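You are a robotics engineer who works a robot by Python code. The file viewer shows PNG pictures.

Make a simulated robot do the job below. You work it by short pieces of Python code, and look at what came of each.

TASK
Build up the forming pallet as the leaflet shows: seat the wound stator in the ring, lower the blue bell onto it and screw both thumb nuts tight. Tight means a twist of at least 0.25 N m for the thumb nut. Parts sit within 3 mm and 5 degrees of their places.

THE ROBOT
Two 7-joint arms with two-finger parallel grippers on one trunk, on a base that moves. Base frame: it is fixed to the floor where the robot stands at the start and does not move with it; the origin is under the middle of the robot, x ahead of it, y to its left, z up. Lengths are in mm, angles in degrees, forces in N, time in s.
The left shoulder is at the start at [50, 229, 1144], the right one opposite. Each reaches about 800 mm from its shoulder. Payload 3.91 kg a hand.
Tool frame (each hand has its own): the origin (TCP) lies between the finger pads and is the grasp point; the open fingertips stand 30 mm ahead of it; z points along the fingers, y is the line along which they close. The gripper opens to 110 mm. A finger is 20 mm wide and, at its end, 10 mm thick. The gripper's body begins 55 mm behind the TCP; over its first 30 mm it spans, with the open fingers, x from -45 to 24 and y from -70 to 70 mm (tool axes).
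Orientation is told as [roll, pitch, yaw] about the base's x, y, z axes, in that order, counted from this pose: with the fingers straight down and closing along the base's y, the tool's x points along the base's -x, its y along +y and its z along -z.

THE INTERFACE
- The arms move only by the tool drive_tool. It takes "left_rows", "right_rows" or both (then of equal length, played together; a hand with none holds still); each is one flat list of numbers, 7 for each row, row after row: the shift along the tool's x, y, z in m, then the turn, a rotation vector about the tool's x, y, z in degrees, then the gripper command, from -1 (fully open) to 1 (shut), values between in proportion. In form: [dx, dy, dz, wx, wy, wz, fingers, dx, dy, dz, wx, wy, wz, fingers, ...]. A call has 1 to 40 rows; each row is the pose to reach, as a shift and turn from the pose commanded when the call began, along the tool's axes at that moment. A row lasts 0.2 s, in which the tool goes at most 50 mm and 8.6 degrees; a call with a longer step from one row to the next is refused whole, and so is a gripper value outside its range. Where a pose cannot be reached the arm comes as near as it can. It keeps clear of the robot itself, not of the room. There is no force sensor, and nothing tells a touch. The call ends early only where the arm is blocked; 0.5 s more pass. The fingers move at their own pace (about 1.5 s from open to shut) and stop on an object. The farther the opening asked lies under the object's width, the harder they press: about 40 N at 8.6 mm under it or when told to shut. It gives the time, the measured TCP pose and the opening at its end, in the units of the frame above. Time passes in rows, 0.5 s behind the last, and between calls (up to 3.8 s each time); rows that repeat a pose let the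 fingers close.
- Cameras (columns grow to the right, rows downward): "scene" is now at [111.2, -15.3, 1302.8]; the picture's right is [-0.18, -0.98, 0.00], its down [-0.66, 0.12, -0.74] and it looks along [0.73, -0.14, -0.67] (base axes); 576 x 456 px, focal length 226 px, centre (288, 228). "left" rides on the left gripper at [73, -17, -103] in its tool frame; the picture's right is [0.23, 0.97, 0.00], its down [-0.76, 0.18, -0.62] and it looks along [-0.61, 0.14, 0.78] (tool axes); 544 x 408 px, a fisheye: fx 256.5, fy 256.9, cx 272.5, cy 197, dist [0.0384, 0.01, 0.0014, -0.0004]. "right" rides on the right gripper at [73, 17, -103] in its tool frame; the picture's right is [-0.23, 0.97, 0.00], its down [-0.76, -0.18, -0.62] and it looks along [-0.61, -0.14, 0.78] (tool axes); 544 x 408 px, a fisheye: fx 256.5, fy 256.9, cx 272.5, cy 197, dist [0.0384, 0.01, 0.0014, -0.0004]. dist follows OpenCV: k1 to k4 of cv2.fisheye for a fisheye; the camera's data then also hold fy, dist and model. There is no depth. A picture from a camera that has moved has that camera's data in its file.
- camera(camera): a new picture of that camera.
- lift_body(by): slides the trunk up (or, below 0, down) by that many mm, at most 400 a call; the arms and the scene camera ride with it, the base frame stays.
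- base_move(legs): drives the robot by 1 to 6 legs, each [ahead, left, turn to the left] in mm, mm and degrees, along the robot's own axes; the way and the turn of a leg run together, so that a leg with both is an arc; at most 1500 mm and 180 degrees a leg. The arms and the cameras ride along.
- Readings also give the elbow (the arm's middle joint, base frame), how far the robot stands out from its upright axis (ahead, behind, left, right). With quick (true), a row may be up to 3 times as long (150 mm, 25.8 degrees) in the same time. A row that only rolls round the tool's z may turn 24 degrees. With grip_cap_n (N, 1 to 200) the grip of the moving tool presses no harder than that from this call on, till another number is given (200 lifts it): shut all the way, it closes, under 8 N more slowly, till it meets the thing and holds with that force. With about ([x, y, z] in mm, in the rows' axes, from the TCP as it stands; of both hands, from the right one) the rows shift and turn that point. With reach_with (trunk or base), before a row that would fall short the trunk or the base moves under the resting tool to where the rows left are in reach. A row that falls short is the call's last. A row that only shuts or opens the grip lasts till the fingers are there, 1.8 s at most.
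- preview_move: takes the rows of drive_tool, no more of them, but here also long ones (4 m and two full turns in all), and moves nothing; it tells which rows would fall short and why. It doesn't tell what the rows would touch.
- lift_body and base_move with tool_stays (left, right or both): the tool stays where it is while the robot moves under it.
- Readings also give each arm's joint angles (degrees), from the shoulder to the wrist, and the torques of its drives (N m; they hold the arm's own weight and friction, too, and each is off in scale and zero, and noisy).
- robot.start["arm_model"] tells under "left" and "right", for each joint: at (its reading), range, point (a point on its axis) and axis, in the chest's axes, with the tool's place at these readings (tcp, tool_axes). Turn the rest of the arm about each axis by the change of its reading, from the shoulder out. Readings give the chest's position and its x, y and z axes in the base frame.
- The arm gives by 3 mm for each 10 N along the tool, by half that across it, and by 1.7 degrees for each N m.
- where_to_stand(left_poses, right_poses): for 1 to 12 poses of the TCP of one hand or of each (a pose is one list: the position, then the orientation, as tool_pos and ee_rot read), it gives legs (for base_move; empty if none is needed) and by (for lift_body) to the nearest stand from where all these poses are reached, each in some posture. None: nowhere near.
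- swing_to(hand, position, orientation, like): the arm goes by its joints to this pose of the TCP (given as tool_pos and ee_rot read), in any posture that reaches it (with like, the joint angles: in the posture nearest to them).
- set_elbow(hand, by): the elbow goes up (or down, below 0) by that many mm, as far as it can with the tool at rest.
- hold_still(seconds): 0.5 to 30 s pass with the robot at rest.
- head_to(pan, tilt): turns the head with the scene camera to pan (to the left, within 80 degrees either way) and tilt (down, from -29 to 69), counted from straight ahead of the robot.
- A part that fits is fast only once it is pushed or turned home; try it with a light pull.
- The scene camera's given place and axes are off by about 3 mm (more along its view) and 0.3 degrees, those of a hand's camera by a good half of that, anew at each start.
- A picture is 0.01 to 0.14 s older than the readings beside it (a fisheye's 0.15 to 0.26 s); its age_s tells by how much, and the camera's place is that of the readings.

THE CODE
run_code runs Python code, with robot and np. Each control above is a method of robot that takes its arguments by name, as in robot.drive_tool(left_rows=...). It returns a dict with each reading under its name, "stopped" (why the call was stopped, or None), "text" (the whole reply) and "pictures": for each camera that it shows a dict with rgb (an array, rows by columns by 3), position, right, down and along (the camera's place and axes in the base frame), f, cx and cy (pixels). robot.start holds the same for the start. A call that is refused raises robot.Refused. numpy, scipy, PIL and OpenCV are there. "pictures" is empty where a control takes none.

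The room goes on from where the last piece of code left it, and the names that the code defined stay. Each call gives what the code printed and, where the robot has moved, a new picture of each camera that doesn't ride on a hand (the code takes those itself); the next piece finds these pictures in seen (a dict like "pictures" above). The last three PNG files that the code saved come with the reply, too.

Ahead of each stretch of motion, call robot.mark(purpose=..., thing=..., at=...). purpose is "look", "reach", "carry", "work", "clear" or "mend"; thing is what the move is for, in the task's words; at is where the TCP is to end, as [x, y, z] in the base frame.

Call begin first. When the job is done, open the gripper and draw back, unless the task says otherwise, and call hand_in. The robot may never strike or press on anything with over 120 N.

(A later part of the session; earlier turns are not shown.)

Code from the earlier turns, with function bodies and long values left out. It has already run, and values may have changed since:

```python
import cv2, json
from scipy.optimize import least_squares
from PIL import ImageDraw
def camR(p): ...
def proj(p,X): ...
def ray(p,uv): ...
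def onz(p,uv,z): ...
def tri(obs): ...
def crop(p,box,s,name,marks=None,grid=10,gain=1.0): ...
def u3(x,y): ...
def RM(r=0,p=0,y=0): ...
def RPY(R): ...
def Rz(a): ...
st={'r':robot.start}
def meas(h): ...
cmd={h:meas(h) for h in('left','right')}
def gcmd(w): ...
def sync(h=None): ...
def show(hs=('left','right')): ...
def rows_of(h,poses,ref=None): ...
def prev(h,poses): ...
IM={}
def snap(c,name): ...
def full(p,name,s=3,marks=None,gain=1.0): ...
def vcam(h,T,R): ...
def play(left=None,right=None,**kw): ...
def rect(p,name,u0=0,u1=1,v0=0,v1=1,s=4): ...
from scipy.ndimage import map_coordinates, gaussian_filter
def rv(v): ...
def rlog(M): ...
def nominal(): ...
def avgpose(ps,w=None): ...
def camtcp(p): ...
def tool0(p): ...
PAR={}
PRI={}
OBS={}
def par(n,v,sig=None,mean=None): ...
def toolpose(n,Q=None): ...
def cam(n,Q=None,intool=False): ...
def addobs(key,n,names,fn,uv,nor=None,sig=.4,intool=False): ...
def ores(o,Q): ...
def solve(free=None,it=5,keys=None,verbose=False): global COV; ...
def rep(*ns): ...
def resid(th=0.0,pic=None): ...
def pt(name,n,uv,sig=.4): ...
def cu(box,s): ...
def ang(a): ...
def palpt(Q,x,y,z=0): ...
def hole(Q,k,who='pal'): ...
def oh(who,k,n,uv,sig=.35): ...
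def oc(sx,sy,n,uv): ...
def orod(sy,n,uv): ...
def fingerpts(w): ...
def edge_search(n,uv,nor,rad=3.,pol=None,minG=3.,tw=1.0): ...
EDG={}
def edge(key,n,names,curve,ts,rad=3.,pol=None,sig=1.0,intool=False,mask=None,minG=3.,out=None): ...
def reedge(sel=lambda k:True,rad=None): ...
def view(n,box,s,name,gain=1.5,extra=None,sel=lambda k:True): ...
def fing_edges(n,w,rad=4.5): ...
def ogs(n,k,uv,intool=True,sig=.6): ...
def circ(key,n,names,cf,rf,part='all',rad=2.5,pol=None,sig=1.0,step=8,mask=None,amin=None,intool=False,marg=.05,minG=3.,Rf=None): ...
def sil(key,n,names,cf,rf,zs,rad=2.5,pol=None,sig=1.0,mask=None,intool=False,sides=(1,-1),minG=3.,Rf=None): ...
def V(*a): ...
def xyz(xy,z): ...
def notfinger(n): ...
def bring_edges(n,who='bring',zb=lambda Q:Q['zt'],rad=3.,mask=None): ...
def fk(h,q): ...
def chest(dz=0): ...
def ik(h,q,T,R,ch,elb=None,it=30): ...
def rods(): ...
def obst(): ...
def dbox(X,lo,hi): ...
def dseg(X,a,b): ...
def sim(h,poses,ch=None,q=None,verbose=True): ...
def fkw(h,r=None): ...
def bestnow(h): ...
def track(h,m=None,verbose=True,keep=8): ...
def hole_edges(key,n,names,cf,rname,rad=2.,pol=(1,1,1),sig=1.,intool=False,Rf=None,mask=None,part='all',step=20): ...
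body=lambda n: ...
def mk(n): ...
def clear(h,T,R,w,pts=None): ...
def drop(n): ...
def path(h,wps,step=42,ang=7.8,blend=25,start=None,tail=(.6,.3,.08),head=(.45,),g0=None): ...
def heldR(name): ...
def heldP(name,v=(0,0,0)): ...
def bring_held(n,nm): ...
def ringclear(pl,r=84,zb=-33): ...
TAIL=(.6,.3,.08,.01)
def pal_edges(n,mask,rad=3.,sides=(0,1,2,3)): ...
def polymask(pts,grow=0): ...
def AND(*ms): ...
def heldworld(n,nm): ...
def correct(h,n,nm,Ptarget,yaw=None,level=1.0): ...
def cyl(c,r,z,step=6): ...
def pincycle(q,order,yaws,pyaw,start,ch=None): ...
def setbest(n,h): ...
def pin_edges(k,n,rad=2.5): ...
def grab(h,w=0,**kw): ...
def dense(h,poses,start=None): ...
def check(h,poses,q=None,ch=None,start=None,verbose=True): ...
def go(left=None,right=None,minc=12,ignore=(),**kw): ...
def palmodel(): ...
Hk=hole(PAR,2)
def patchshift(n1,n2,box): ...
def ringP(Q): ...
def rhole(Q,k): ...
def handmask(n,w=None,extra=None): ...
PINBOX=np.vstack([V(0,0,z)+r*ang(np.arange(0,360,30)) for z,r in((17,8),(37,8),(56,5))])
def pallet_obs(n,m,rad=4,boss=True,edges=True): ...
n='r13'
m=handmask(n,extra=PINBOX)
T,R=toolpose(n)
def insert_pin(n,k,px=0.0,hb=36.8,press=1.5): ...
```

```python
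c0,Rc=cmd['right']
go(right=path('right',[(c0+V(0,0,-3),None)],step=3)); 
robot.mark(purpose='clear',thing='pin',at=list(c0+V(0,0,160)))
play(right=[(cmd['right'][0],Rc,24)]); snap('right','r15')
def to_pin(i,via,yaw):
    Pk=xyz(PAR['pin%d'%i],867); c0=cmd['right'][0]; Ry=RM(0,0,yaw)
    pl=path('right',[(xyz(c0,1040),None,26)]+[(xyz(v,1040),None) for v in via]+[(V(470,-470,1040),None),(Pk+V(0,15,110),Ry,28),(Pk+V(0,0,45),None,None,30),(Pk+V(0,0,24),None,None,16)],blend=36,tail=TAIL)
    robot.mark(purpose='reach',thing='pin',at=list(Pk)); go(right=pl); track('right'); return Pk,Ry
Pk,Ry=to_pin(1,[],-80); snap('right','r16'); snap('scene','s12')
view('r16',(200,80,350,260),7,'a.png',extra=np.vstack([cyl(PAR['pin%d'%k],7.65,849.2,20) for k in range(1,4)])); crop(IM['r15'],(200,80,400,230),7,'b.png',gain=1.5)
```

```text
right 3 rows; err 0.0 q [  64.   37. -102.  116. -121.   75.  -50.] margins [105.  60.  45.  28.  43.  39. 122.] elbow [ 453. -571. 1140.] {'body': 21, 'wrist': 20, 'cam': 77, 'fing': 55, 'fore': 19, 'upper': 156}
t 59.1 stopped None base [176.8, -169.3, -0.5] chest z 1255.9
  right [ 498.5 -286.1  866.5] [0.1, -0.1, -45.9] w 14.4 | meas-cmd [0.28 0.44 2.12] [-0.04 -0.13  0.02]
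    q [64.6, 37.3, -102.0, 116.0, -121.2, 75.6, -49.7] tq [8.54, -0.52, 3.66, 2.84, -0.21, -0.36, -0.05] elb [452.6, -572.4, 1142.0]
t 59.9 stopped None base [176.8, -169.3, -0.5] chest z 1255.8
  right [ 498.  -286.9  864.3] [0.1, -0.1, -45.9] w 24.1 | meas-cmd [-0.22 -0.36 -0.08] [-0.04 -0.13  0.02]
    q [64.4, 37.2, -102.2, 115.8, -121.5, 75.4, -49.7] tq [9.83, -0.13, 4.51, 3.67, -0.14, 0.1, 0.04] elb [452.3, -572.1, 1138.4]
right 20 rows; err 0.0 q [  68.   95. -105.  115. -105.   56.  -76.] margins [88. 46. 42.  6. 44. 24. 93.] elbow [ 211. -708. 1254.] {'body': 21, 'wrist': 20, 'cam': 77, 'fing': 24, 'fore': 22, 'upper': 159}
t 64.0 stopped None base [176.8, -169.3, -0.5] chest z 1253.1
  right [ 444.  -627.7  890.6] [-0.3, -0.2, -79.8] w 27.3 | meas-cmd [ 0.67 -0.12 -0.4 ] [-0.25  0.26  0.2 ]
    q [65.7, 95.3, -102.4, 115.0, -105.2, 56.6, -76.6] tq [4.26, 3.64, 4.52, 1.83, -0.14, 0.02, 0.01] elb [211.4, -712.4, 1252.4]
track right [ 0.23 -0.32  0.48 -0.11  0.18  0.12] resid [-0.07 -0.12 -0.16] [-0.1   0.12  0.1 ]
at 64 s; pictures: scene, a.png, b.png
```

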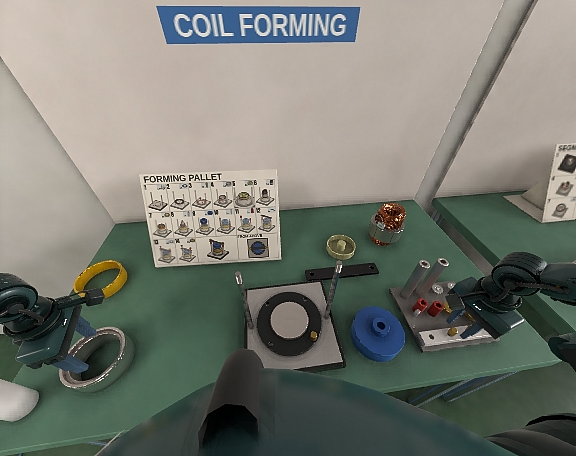

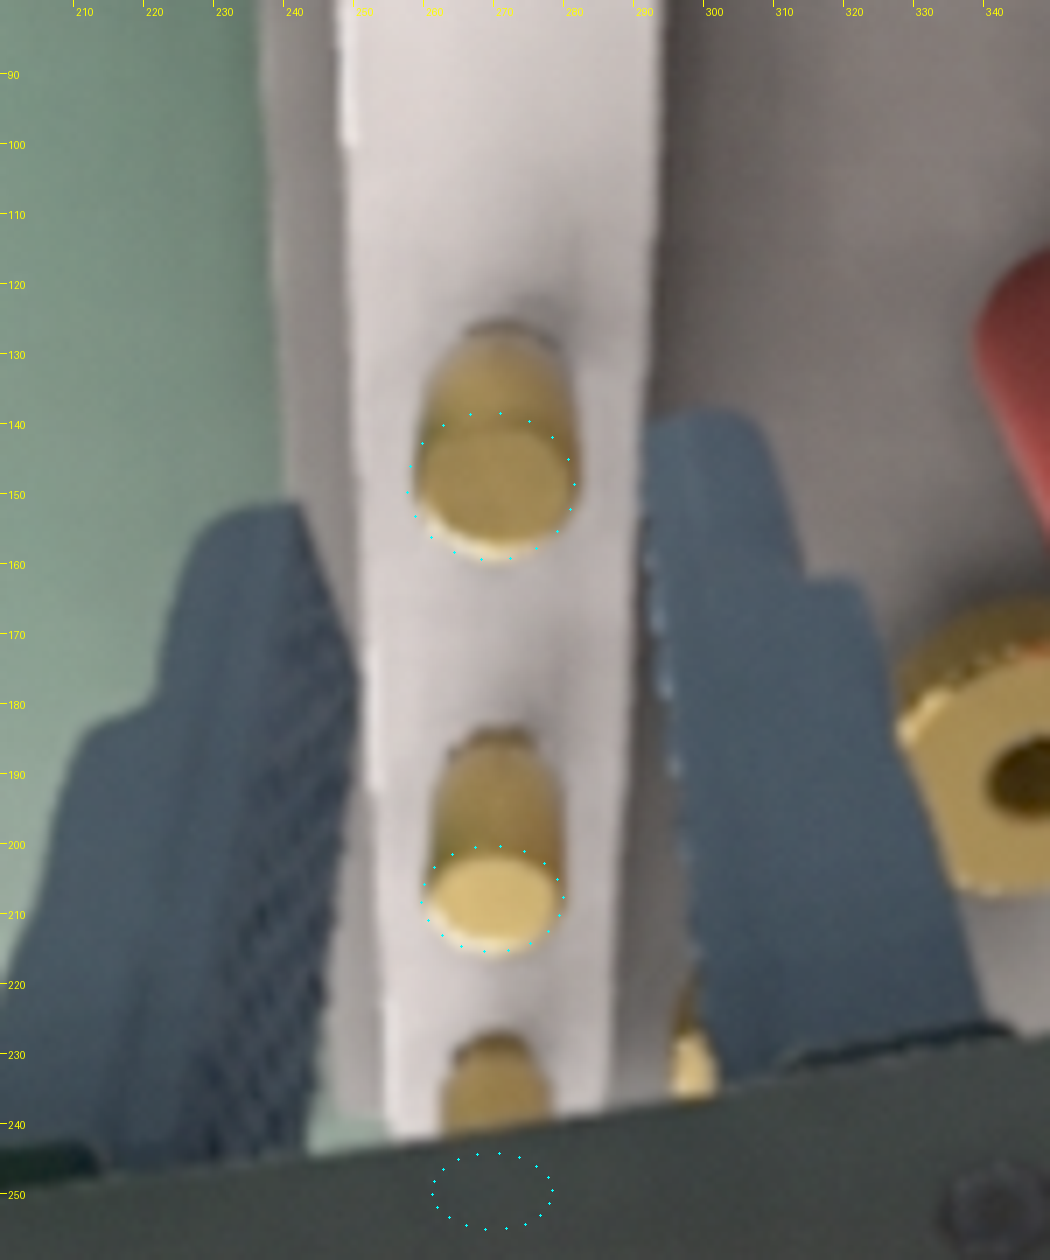

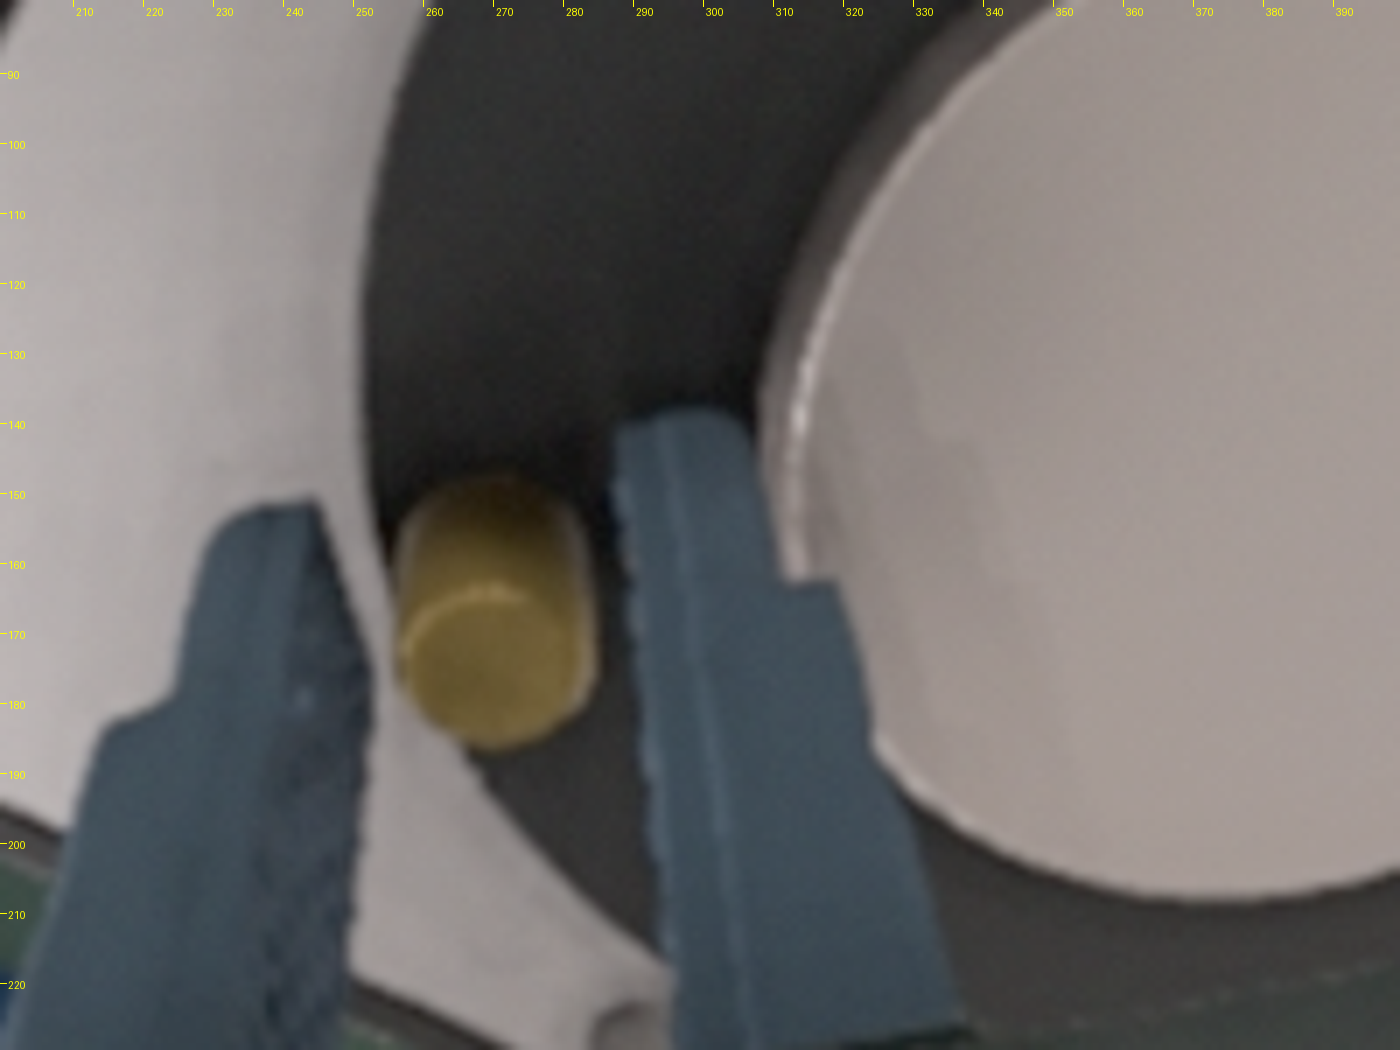

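```python
def pick_pin(i,n,Ry):
    nm='pin%d'%i; pin_edges(i,n); solve([nm,'n_'+n]); T,R=toolpose(n)
    d=R.T@(xyz(PAR[nm],849)-T); print(nm,PAR[nm][:2],'in tool',d)
    rms=max(np.sqrt(np.mean(ores(o,PAR)**2)) for k,o in OBS.items() if k[1]==n); print('rms',rms)
    assert np.hypot(d[0],d[1])<2.5
    Pk=cmd['right'][0]+xyz(PAR[nm],867)-T
    robot.mark(purpose='reach',thing='pin',at=list(Pk))
    go(right=path('right',[(Pk,Ry,25)],step=11,tail=(.5,.1)))
    w=grab('right',quiet=True); print('w',w); assert 13<w<16
    return Pk
def carry_pin(Pk,k,via,yaw,down=True):
    Hk=rhole(PAR,k); Rh=RM(0,0,yaw); y0=RPY(cmd['right'][1])[2]
    robot.mark(purpose='carry',thing='pin',at=list(xyz(Hk,868)))
    w=[(Pk+V(0,0,30),None,None,14),(Pk+V(0,5,80),None),(V(475,-480,1040),RM(0,0,y0*.6+yaw*.4))]+[(xyz(v,1040),None) for v in via]+[(xyz(Hk,1040),Rh)]
    if down: w+=[(xyz(Hk,940),None,None,38),(xyz(Hk,895),None,None,22)]
    return path('right',w,blend=30,tail=TAIL if down else (.6,.25))
Pk=pick_pin(1,'r16',Ry)
pl=carry_pin(Pk,0,[palpt(PAR,-20,-10)],-78,down=False); go(right=pl); track('right')
Hk=rhole(PAR,0); dn=path('right',[(xyz(Hk,864),None)])
for de in(0,30,60,90):
    q,err,pts=ik('right',st['r']['right_joint angles'],*cmd['right'],chest(),elb=st['r']['right_elbow'][2]+de,it=100); print(de,np.round(q)); check('right',dn,q=q)
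```

```text
pin1 [ 443.47 -627.31] in tool [ 1.04  0.38 42.38]
rms 0.9468702252451323
right 5 rows; err 0.0 q [  64.   92. -105.  112. -107.   52.  -75.] margins [105.  52.  42.  30.  57.  59.  96.] elbow [ 224. -709. 1245.] {'body': 37, 'wrist': 71, 'cam': 96, 'fing': 80, 'fore': 118, 'upper': 326}
t 65.5 stopped None base [176.8, -169.3, -0.5] chest z 1253.1
  right [ 442.3 -626.6  867.2] [0.1, 0.3, -80.1] w 24.7 | meas-cmd [-1.25  0.38  0.1 ] [ 0.31 -0.05 -0.1 ]
    q [63.3, 92.4, -104.3, 112.0, -106.5, 52.0, -75.3] tq [4.64, 4.85, 4.3, 2.09, 0.0, 0.15, -0.02] elb [224.2, -710.3, 1244.1]
w 14.0
right 18 rows; err 0.0 q [ 83.  18. -86.  95. -96.  93. -25.] margins [87. 41. 43.  8. 57. 22. 95.] elbow [ 521. -476. 1218.] {'body': 34, 'wrist': 62, 'cam': 71, 'fing': 11, 'fore': 122, 'upper': 157}
Traceback (most recent call last):
  File "code51", line 19, in <module>
    pl=carry_pin(Pk,0,[palpt(PAR,-20,-10)],-78,down=False); go(right=pl); track('right')
                                                            ~~^^^^^^^^^^
  File "code44", line 22, in go
    if bad or em>2: raise RuntimeError('path not clear: %s err %.1f'%(bad,em))
                    ^^^^^^^^^^^^^^^^^^^^^^^^^^^^^^^^^^^^^^^^^^^^^^^^^^^^^^^^^^
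RuntimeError: path not clear: {'fing': 11} err 0.0
at 66 s; pictures: scene
```

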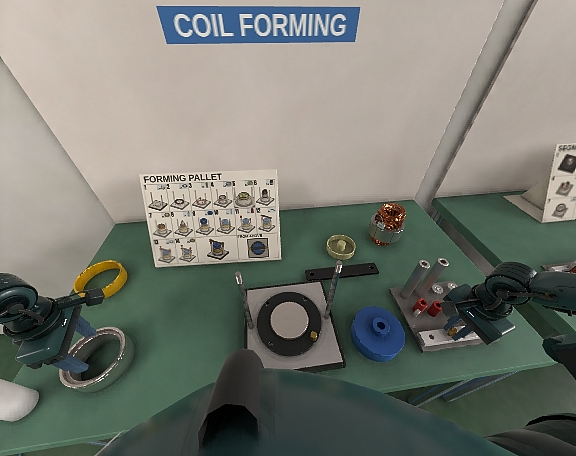

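```python
def carry_pin(Pk,k,via,yaw,down=True):
    Hk=rhole(PAR,k); Rh=RM(0,0,yaw); y0=RPY(cmd['right'][1])[2]
    robot.mark(purpose='carry',thing='pin',at=list(xyz(Hk,868)))
    w=[(Pk+V(0,0,30),None,None,14),(Pk+V(0,5,80),None)]+[(xyz(v,1040),RM(0,0,y0+(yaw-y0)*(j+1)/(len(via)+1))) for j,v in enumerate(via)]+[(xyz(Hk,1040),Rh)]
    if down: w+=[(xyz(Hk,940),None,None,38),(xyz(Hk,895),None,None,22)]
    return path('right',w,blend=30,tail=TAIL if down else (.6,.25))
pl=carry_pin(Pk,0,[(510,-490),(612,-365)],-78,down=False); go(right=pl); track('right')
Hk=rhole(PAR,0); dn=path('right',[(xyz(Hk,864),None)])
for de in(0,30,60,90):
    q,err,pts=ik('right',st['r']['right_joint angles'],*cmd['right'],chest(),elb=st['r']['right_elbow'][2]+de,it=100); print(de,np.round(q)); check('right',dn,q=q)
```

```text
right 18 rows; err 0.0 q [ 83.  18. -86.  95. -96.  92. -25.] margins [87. 41. 43. 16. 57. 23. 95.] elbow [ 521. -476. 1219.] {'body': 34, 'wrist': 73, 'cam': 73, 'fing': 38, 'fore': 122, 'upper': 157}
t 70.1 stopped None base [176.8, -169.3, -0.5] chest z 1256.4
  right [ 609.1 -187.7 1039.4] [0.1, 0.1, -78.3] w 14.0 | meas-cmd [ 0.6   1.32 -0.6 ] [ 0.12 -0.08 -0.3 ]
    q [85.0, 17.9, -88.7, 95.6, -95.0, 90.2, -24.7] tq [13.6, -0.15, 6.05, 1.56, -0.14, -0.02, -0.04] elb [520.9, -480.4, 1230.4]
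track right [ 0.04  0.61  0.53  0.02 -0.14 -0.09] resid [-0.14  0.82 -0.06] [-0.    0.   -0.08]
0 [ 85.  18. -89.  95. -95.  90. -25.]
right 7 rows; err 0.0 q [  69.   14.  -99.   83. -109.   74.  -29.] margins [ 86.  37.  48.  49.  55.  26. 143.] elbow [ 505. -457. 1144.] {'body': 28, 'wrist': 19, 'cam': 22, 'fing': 47, 'fore': 12, 'upper': 95}
30 [ 91.  18. -96.  95. -90.  84. -25.]
right 7 rows; err 0.0 q [  74.   13. -107.   83. -104.   68.  -28.] margins [ 80.  36.  40.  49.  60.  32. 144.] elbow [ 514. -451. 1168.] {'body': 28, 'wrist': 19, 'cam': 22, 'fing': 47, 'fore': 25, 'upper': 104}
60 [  97.   17. -103.   95.  -84.   78.  -25.]
right 7 rows; err 0.0 q [  80.   11. -114.   83.  -98.   63.  -26.] margins [ 74.  34.  33.  49.  66.  38. 146.] elbow [ 522. -442. 1193.] {'body': 28, 'wrist': 19, 'cam': 22, 'fing': 47, 'fore': 32, 'upper': 115}
90 [ 103.   15. -111.   95.  -78.   72.  -26.]
right 7 rows; err 0.0 q [  85.    8. -122.   83.  -92.   57.  -26.] margins [ 67.  31.  25.  49.  72.  44. 146.] elbow [ 528. -428. 1218.] {'body': 28, 'wrist': 19, 'cam': 22, 'fing': 47, 'fore': 32, 'upper': 128}
at 70 s; pictures: scene
```

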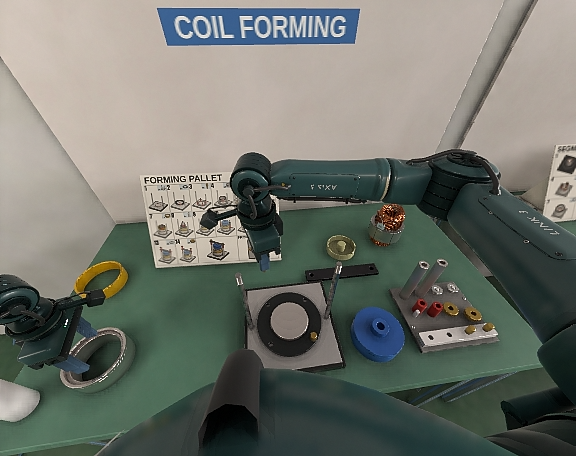

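```python
r=robot.set_elbow(hand='right',by=100); st['r']=r; show(('right',))
Rh=RM(0,0,-78)
go(right=path('right',[(xyz(Hk,940),Rh,None,38),(xyz(Hk,895),None,None,22)],tail=TAIL)); track('right')
def look_hole(n,k):
    snap('right',n); m=handmask(n,extra=PINBOX)
    ms=[m]+[polymask(proj(cam(n),np.vstack([cyl(rhole(PAR,j),9,z,45) for z in(832,852)])),3) for j in DONE]; m=AND(*ms)
    pallet_obs(n,m); PRI['n_'+n][1][:]=[.6,.6,.5,.1,.1,.1]
    solve(['n_'+n]); reedge(lambda kk:kk[1]==n,2); solve(['n_'+n,'bringP','pal']); rep('n_'+n,'bringP','pal'); resid(.4,n)
    T,R=toolpose(n); print('hole in tool',R.T@(rhole(PAR,k)-T))
    ex=np.vstack([cyl(rhole(PAR,k),6.1,rhole(PAR,k)[2],15),cyl(rhole(PAR,k),5.1,rhole(PAR,k)[2]-1,15)])
    im=view(n,(245,110,305,190),14,None,extra=ex,gain=1.8); d=ImageDraw.Draw(im)
    for u,v in proj(cam(n,intool=True),np.vstack([V(0,0,z)+r*ang(np.arange(0,360,15)) for z,r in((17.5,7.7),(55,4.5))])):
        X=(u-245+.5)*14;Y=(v-110+.5)*14; d.ellipse([X-1,Y-1,X+1,Y+1],fill=(255,0,0))
    im.save('a.png'); view(n,(100,0,450,250),4,'b.png',extra=np.vstack([cyl(rhole(PAR,j),6.1,rhole(PAR,j)[2],30) for j in range(4)]))
DONE=[2]; look_hole('r17',0); check('right',path('right',[(xyz(Hk,864),None)]))
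```

```text
t 71.3 stopped None base [176.8, -169.3, -0.5] chest z 1254.0
  right [ 609.1 -187.8 1039.6] [0.2, 0.0, -78.0] w 14.0 | meas-cmd [ 0.55  0.61 -0.93] [ 0.02 -0.05  0.09]
    q [104.7, 14.6, -112.2, 95.7, -77.0, 70.8, -26.2] tq [13.28, 0.77, 5.94, -0.68, -0.17, 0.18, -0.02] elb [518.6, -459.4, 1323.2]
right 9 rows; err 0.0 q [  90.    9. -121.   87.  -89.   59.  -25.] margins [ 66.  32.  26.  48.  75.  45. 146.] elbow [ 532. -434. 1241.] {'body': 28, 'wrist': 20, 'cam': 22, 'fing': 47, 'fore': 40, 'upper': 152}
t 73.1 stopped None base [176.8, -169.3, -0.5] chest z 1250.1
  right [ 610.5 -189.5  893.6] [0.2, 0.0, -78.0] w 14.0 | meas-cmd [ 2.   -0.48 -1.4 ] [ 0.04 -0.2  -0.  ]
    q [90.3, 9.4, -122.1, 87.3, -88.2, 58.0, -25.0] tq [14.02, -0.64, 5.04, 0.51, -0.14, 0.0, -0.01] elb [530.6, -434.6, 1243.6]
track right [ 0.48 -0.44 -0.41 -0.02 -0.05 -0.02] resid [ 0.6  -0.36 -0.91] [ 0.02 -0.12  0.01]
n_r17 [-0.26 -1.12  1.13 -0.05  0.08 -0.05] +- [0.23 0.19 0.26 0.09 0.09 0.08]
bringP [0.38 0.54 9.   0.  ] +- [0.17 0.17 0.18 0.4 ]
pal [ 552.47 -238.71  822.91   -3.47] +- [0.06 0.07 0.09 0.04]
(('pal', 'e', 1), 'r17') rms 0.44 med -0.16 n 35
hole in tool [ 1.87 -0.77 63.16]
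right 3 rows; err 0.0 q [  87.    8. -123.   84.  -90.   56.  -26.] margins [ 80.  31.  24.  58.  74.  57. 146.] elbow [ 531. -426. 1222.] {'body': 28, 'wrist': 20, 'cam': 22, 'fing': 48, 'fore': 33, 'upper': 131}
at 73 s; pictures: scene, a.png, b.png
```

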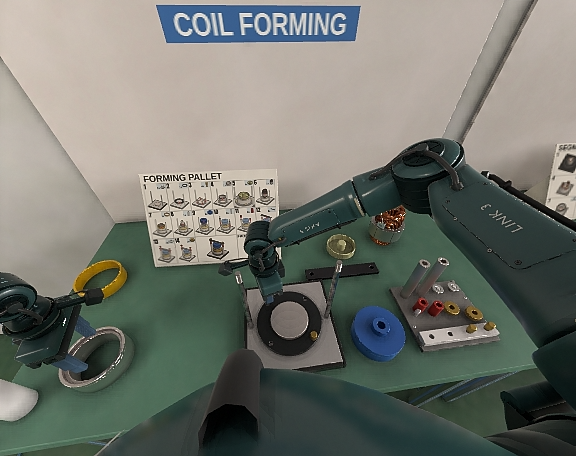

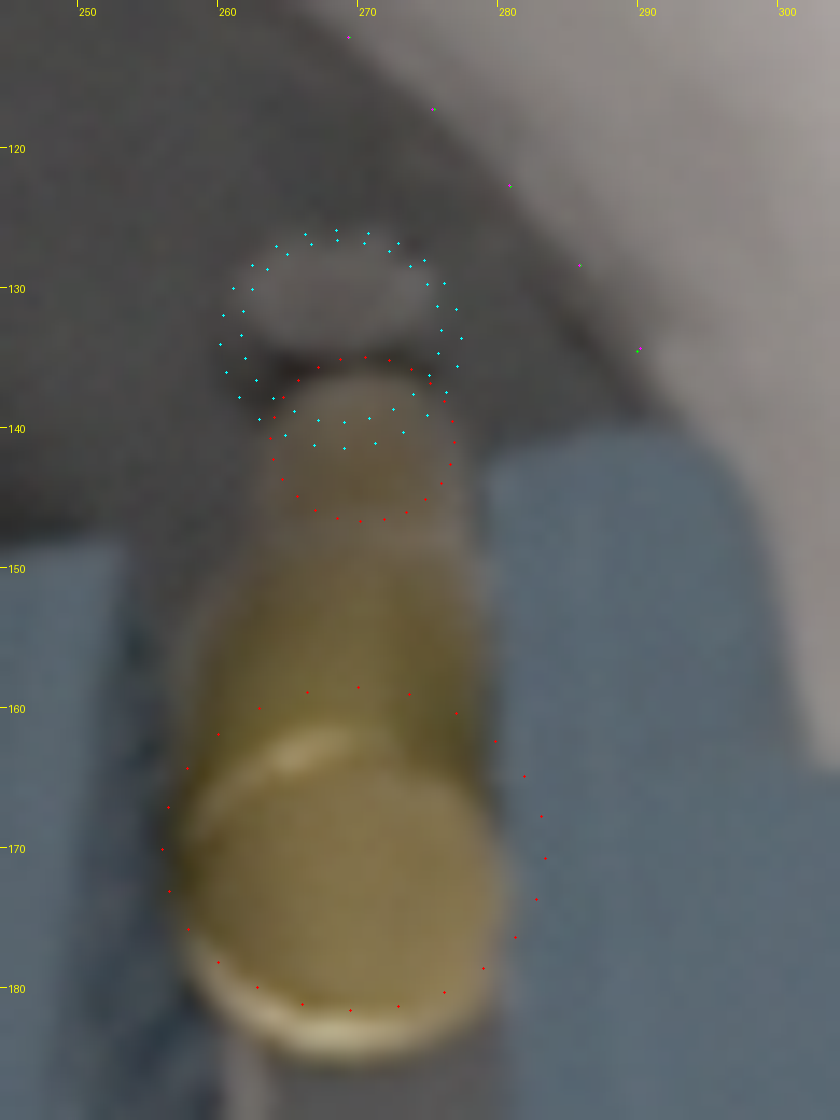

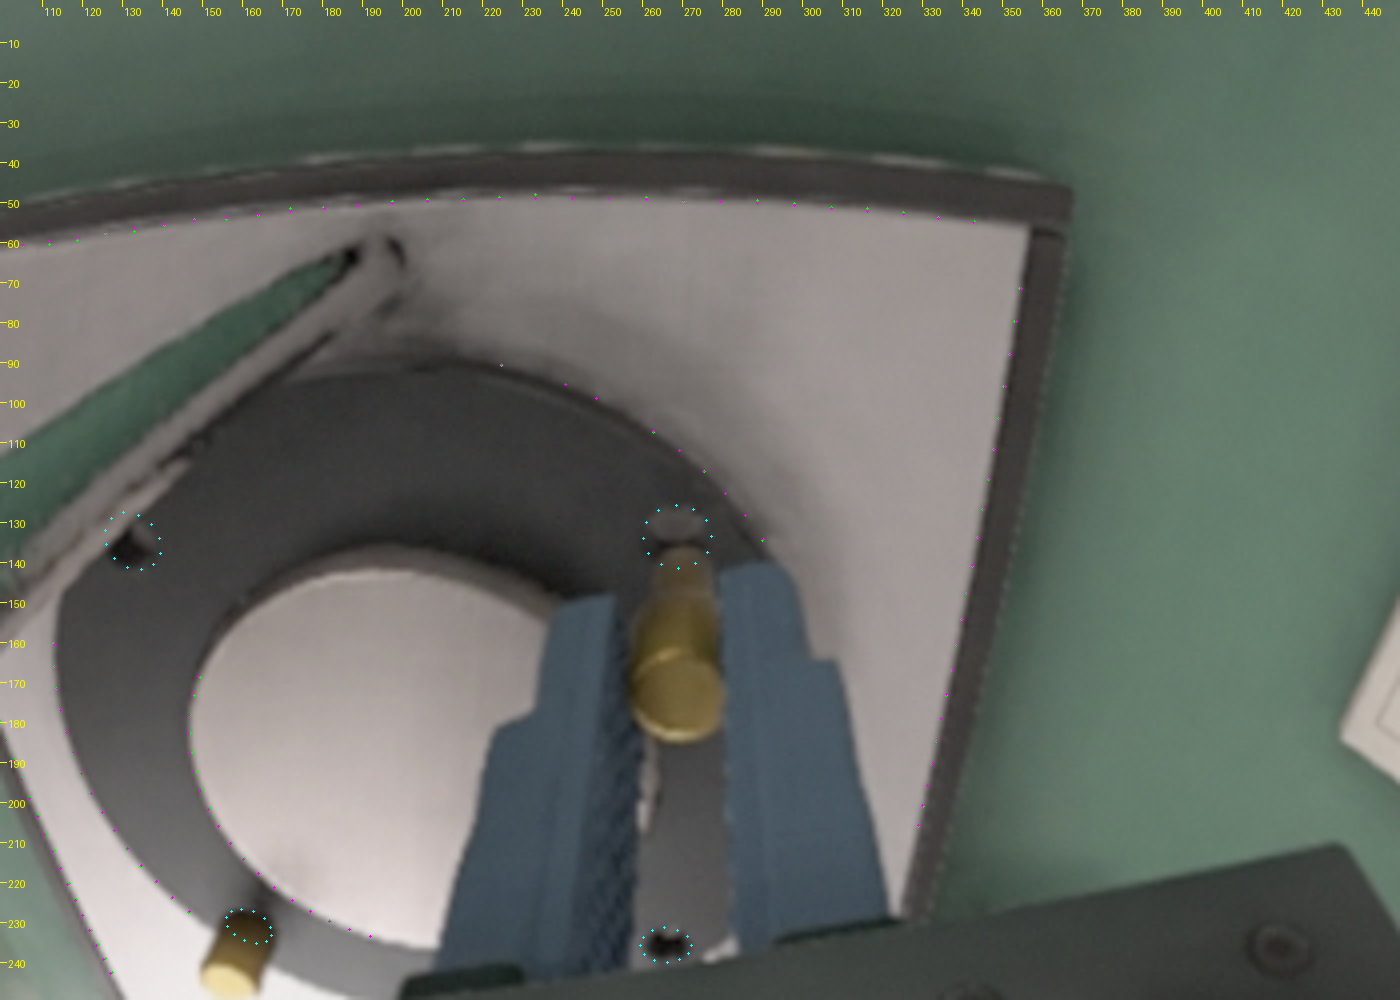

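```python
def hold(t=.5):
    st['r']=robot.hold_still(seconds=t)
print(toolpose('r17')[0],rhole(PAR,0),cmd['right'][0])
hold(); show(('right',)); drop('r17'); look_hole('r18',0); print(toolpose('r18')[0],bestnow('right')[0])
```

```text
[ 609.4  -190.64  895.08] [ 608.36 -189.01  831.91] [ 608.98 -189.46  894.59]
t 73.6 stopped None base [176.8, -169.3, -0.5] chest z 1250.1
  right [ 610.3 -189.4  893.8] [0.2, 0.0, -78.0] w 14.0 | meas-cmd [ 1.32  0.06 -0.79] [ 0.06 -0.15  0.02]
    q [90.3, 9.4, -122.0, 87.3, -88.1, 58.0, -25.0] tq [14.51, -0.11, 4.8, 0.72, -0.06, 0.07, -0.03] elb [530.6, -434.6, 1243.6]
n_r18 [-0.23 -1.25 -0.31 -0.03 -0.   -0.04] +- [0.22 0.19 0.25 0.09 0.09 0.08]
bringP [0.33 0.52 9.01 0.  ] +- [0.17 0.17 0.18 0.4 ]
pal [ 552.46 -238.71  822.98   -3.47] +- [0.06 0.07 0.09 0.04]
(('bringP', 'ot'), 'r18') rms 0.50 med -0.50 n 15
(('pal', 'e', 1), 'r18') rms 0.44 med -0.33 n 35
hole in tool [ 1.82 -0.73 61.83]
[ 609.21 -190.66  893.82] [ 609.38 -189.59  893.93]
at 74 s; pictures: scene, a.png, b.png
```

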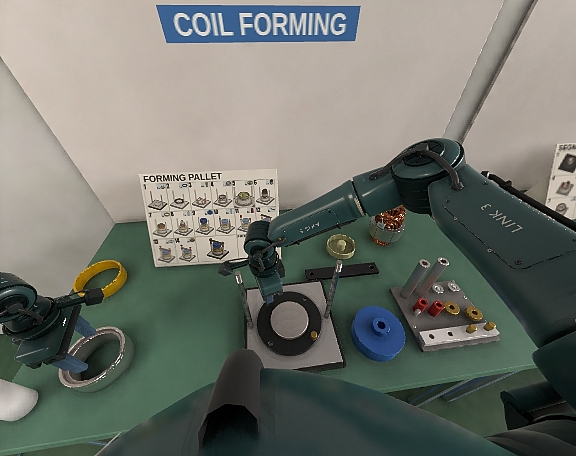

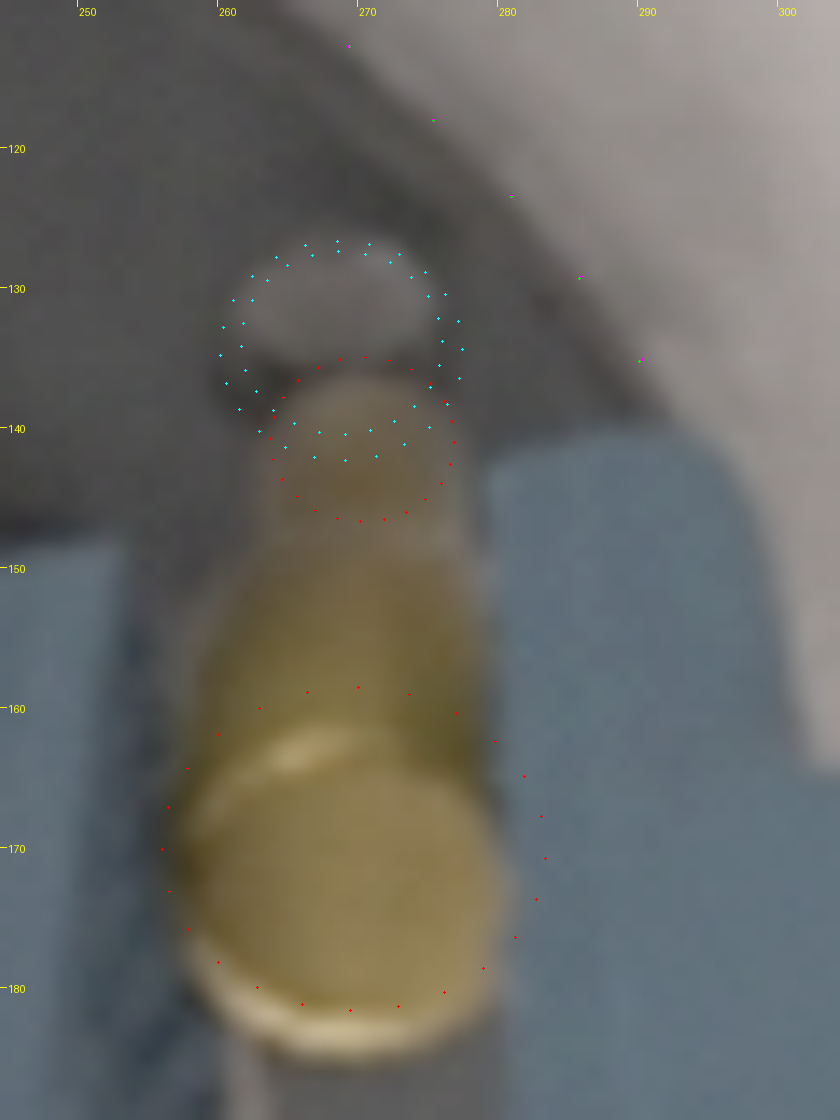

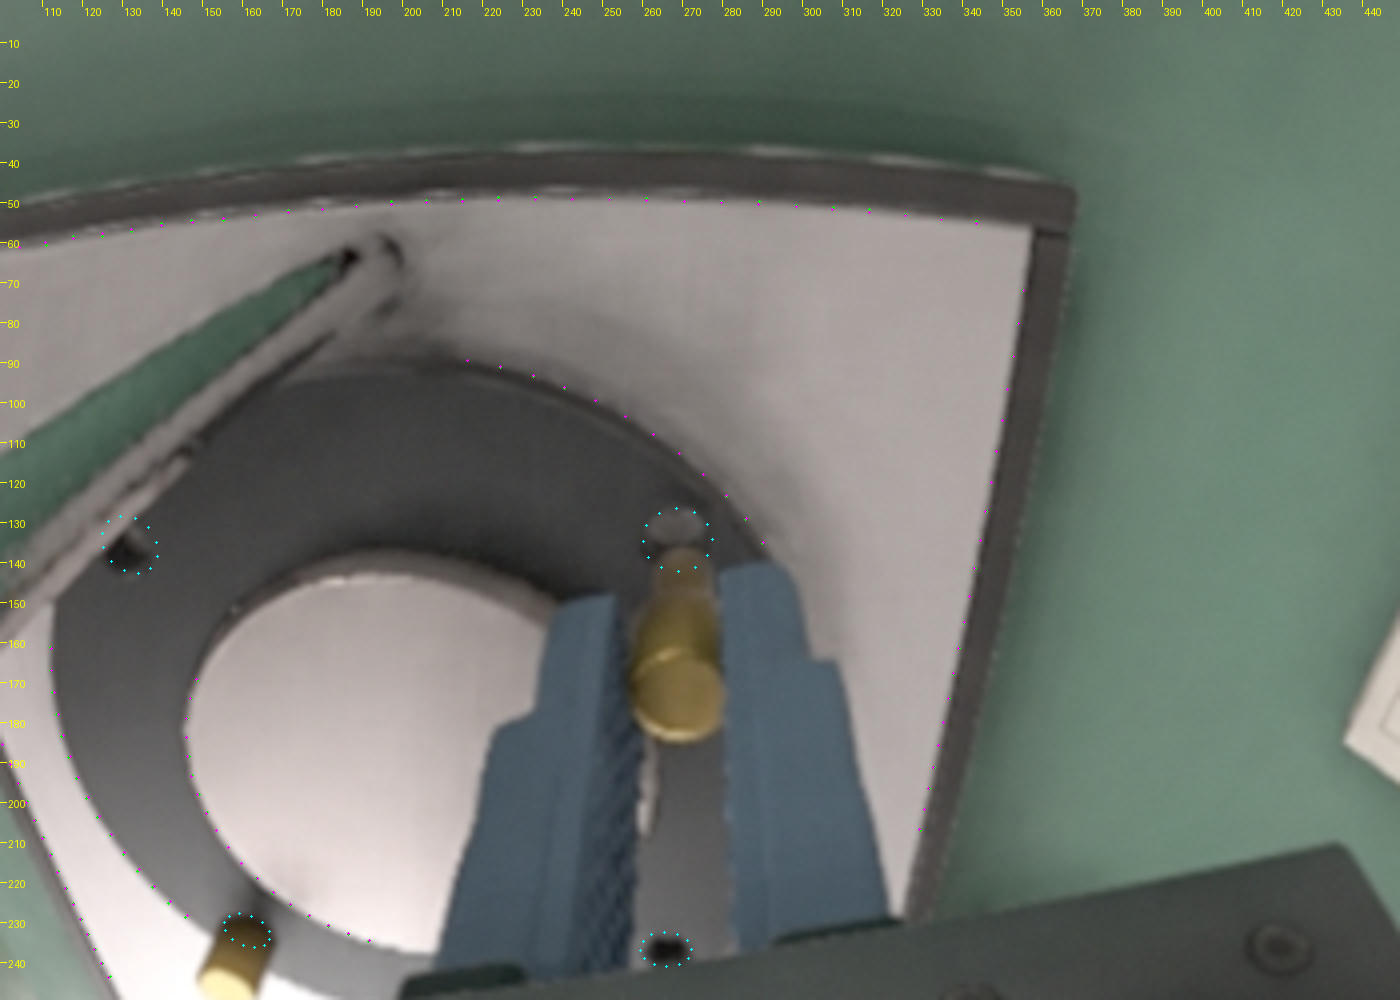

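```python
insert_pin('r18',0,px=-.9,hb=35.6,press=2.2); snap('right','r19')
view('r19',(200,80,400,230),7,'a.png')
```

```text
hole in tool [ 1.82 -0.73 61.83]
right 7 rows; err 0.0 q [  87.    8. -123.   84.  -90.   56.  -25.] margins [ 80.  31.  24.  57.  74.  57. 147.] elbow [ 531. -425. 1223.] {'body': 26, 'wrist': 18, 'cam': 21, 'fing': 46, 'fore': 31, 'upper': 131}
t 75.3 stopped None base [176.8, -169.3, -0.5] chest z 1250.1
  right [ 607.1 -187.5  866.9] [0.2, 0.0, -78.0] w 14.0 | meas-cmd [-0.6  -0.55  0.74] [ 0.06 -0.15  0.02]
    q [86.9, 7.8, -123.3, 84.3, -90.1, 56.1, -24.9] tq [13.11, -0.78, 4.81, 0.67, 0.07, 0.24, -0.04] elb [531.0, -425.0, 1223.8]
at 75 s; pictures: scene, a.png
```

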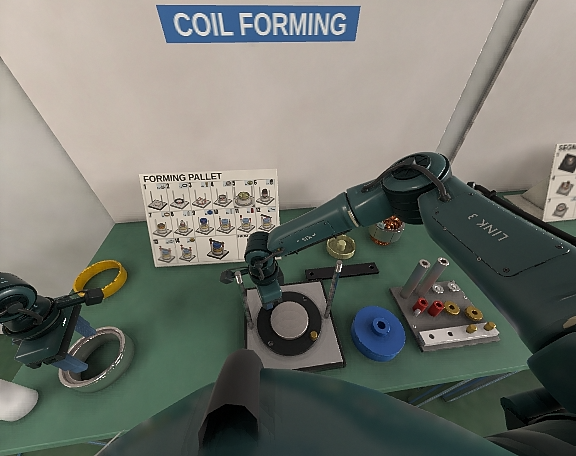

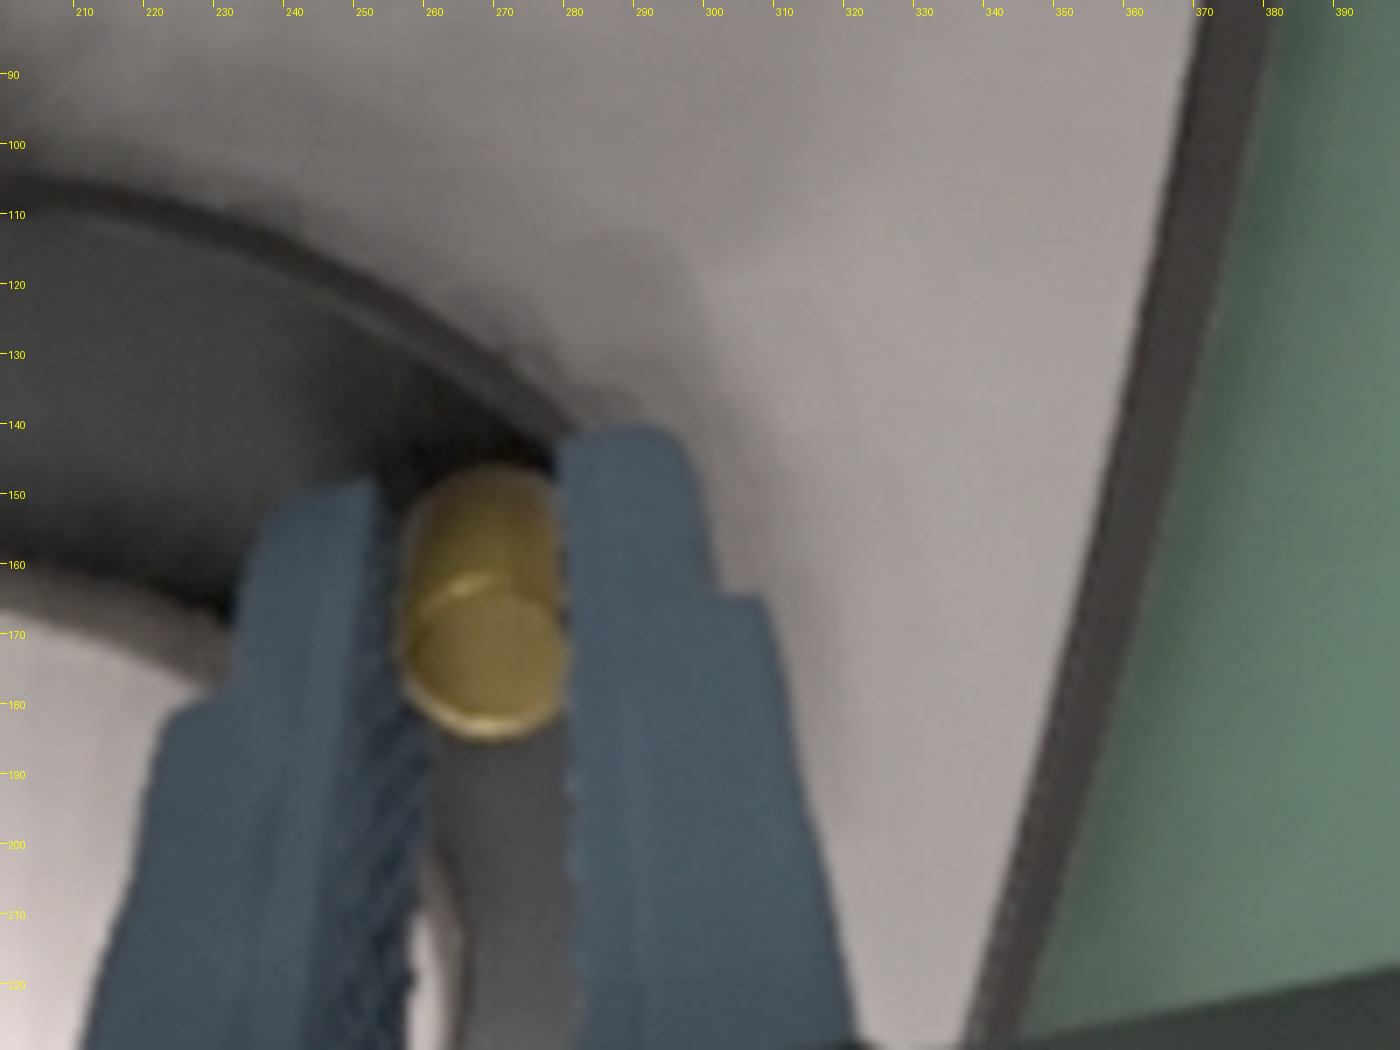

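```python
def to_pin(i,via,yaw):
    Pk=xyz(PAR['pin%d'%i],867); c0=cmd['right'][0]; Ry=RM(0,0,yaw); y0=RPY(cmd['right'][1])[2]
    pl=path('right',[(xyz(c0,1040),None,26)]+[(xyz(v,1040),RM(0,0,y0+(yaw-y0)*(j+1)/(len(via)+1))) for j,v in enumerate(via)]+[(Pk+V(5,15,125),Ry,28),(Pk+V(0,0,45),None,None,30),(Pk+V(0,0,24),None,None,16)],blend=30,tail=TAIL)
    robot.mark(purpose='reach',thing='pin',at=list(Pk)); go(right=pl); track('right'); return Pk,Ry
robot.mark(purpose='clear',thing='pin',at=list(cmd['right'][0]+V(0,0,170)))
play(right=[(cmd['right'][0],cmd['right'][1],23)],quiet=True); DONE.append(0)
Pk,Ry=to_pin(2,[(612,-365),(505,-495)],-100); snap('right','r20')
Pk=pick_pin(2,'r20',Ry)
pl=carry_pin(Pk,3,[(505,-500),(612,-380)],-140); go(right=pl); track('right')
look_hole('r21',3); check('right',path('right',[(xyz(rhole(PAR,3),864),None)]))
```

```text
right 24 rows; err 0.0 q [ 117.  105. -144.  108. -106.   67.  -71.] margins [ 49.  31.   3.  15.  58.  27. 100.] elbow [ 168. -701. 1205.] {'body': 26, 'wrist': 18, 'cam': 21, 'fing': 25, 'fore': 32, 'upper': 137}
t 81.1 stopped None base [176.8, -169.3, -0.5] chest z 1255.4
  right [ 438.9 -678.7  889.6] [0.0, 0.0, -100.2] w 27.4 | meas-cmd [-1.43 -1.15 -1.4 ] [ 0.   0.  -0.2]
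    q [88.7, 98.9, -122.8, 107.0, -100.9, 57.4, -69.1] tq [4.45, -0.05, 5.14, 1.95, -0.02, 0.14, 0.01] elb [187.5, -705.4, 1240.5]
track right [-0.6  -0.81  0.03  0.01  0.1   0.  ] resid [-0.63 -0.78 -0.51] [ 0.02 -0.11 -0.13]
pin2 [ 440.31 -677.62] in tool [ 1.84  1.01 41.37]
rms 0.673353028142193
right 5 rows; err 0.0 q [  87.   95. -126.  104. -101.   52.  -68.] margins [ 82.  49.  21.  37.  63.  58. 103.] elbow [ 207. -708. 1244.] {'body': 47, 'wrist': 80, 'cam': 68, 'fing': 90, 'fore': 125, 'upper': 326}
t 82.4 stopped None base [176.8, -169.3, -0.5] chest z 1255.4
  right [ 440.5 -676.9  868.8] [0.0, 0.1, -100.2] w 24.7 | meas-cmd [-0.54 -0.18  1.14] [ 0.1  -0.02 -0.2 ]
    q [86.3, 95.2, -125.6, 104.2, -100.8, 52.1, -67.6] tq [3.84, 0.0, 4.54, 1.63, -0.1, 0.05, 0.01] elb [208.4, -708.6, 1244.8]
w 14.4
right 23 rows; err 0.0 q [  81.   31. -110.   98. -102.   67.   30.] margins [ 71.  44.  22.  16.  62.  31. 103.] elbow [ 492. -546. 1207.] {'body': 21, 'wrist': 20, 'cam': 70, 'fing': 36, 'fore': 26, 'upper': 202}
t 87.9 stopped None base [176.8, -169.3, -0.5] chest z 1253.0
  right [ 604.1 -293.3  896.3] [-0.2, 0.2, -140.0] w 14.4 | meas-cmd [2.16 0.4  1.3 ] [ 0.28 -0.02  0.  ]
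    q [79.6, 32.1, -107.7, 98.5, -102.8, 68.4, 29.7] tq [13.17, -0.96, 5.48, 1.79, -0.03, 0.13, -0.01] elb [490.1, -548.2, 1199.2]
track right [ 0.67  0.63  0.41  0.06 -0.07 -0.01] resid [ 0.72 -0.21  0.47] [0.24 0.08 0.02]
n_r21 [-0.54 -1.06  0.01 -0.04 -0.05 -0.05] +- [0.19 0.24 0.24 0.09 0.08 0.08]
bringP [0.15 0.59 9.24 0.  ] +- [0.15 0.14 0.15 0.4 ]
pal [ 552.48 -238.71  822.95   -3.45] +- [0.06 0.06 0.08 0.04]
(('pal', 'e', 3), 'r21') rms 0.56 med 0.55 n 11
hole in tool [-0.35 -1.07 64.05]
right 3 rows; err 0.0 q [  77.   31. -109.   96. -105.   66.   30.] margins [ 91.  54.  38.  46.  59.  47. 142.] elbow [ 489. -541. 1182.] {'body': 21, 'wrist': 20, 'cam': 78, 'fing': 55, 'fore': 4, 'upper': 182}
at 88 s; pictures: scene, a.png, b.png
```

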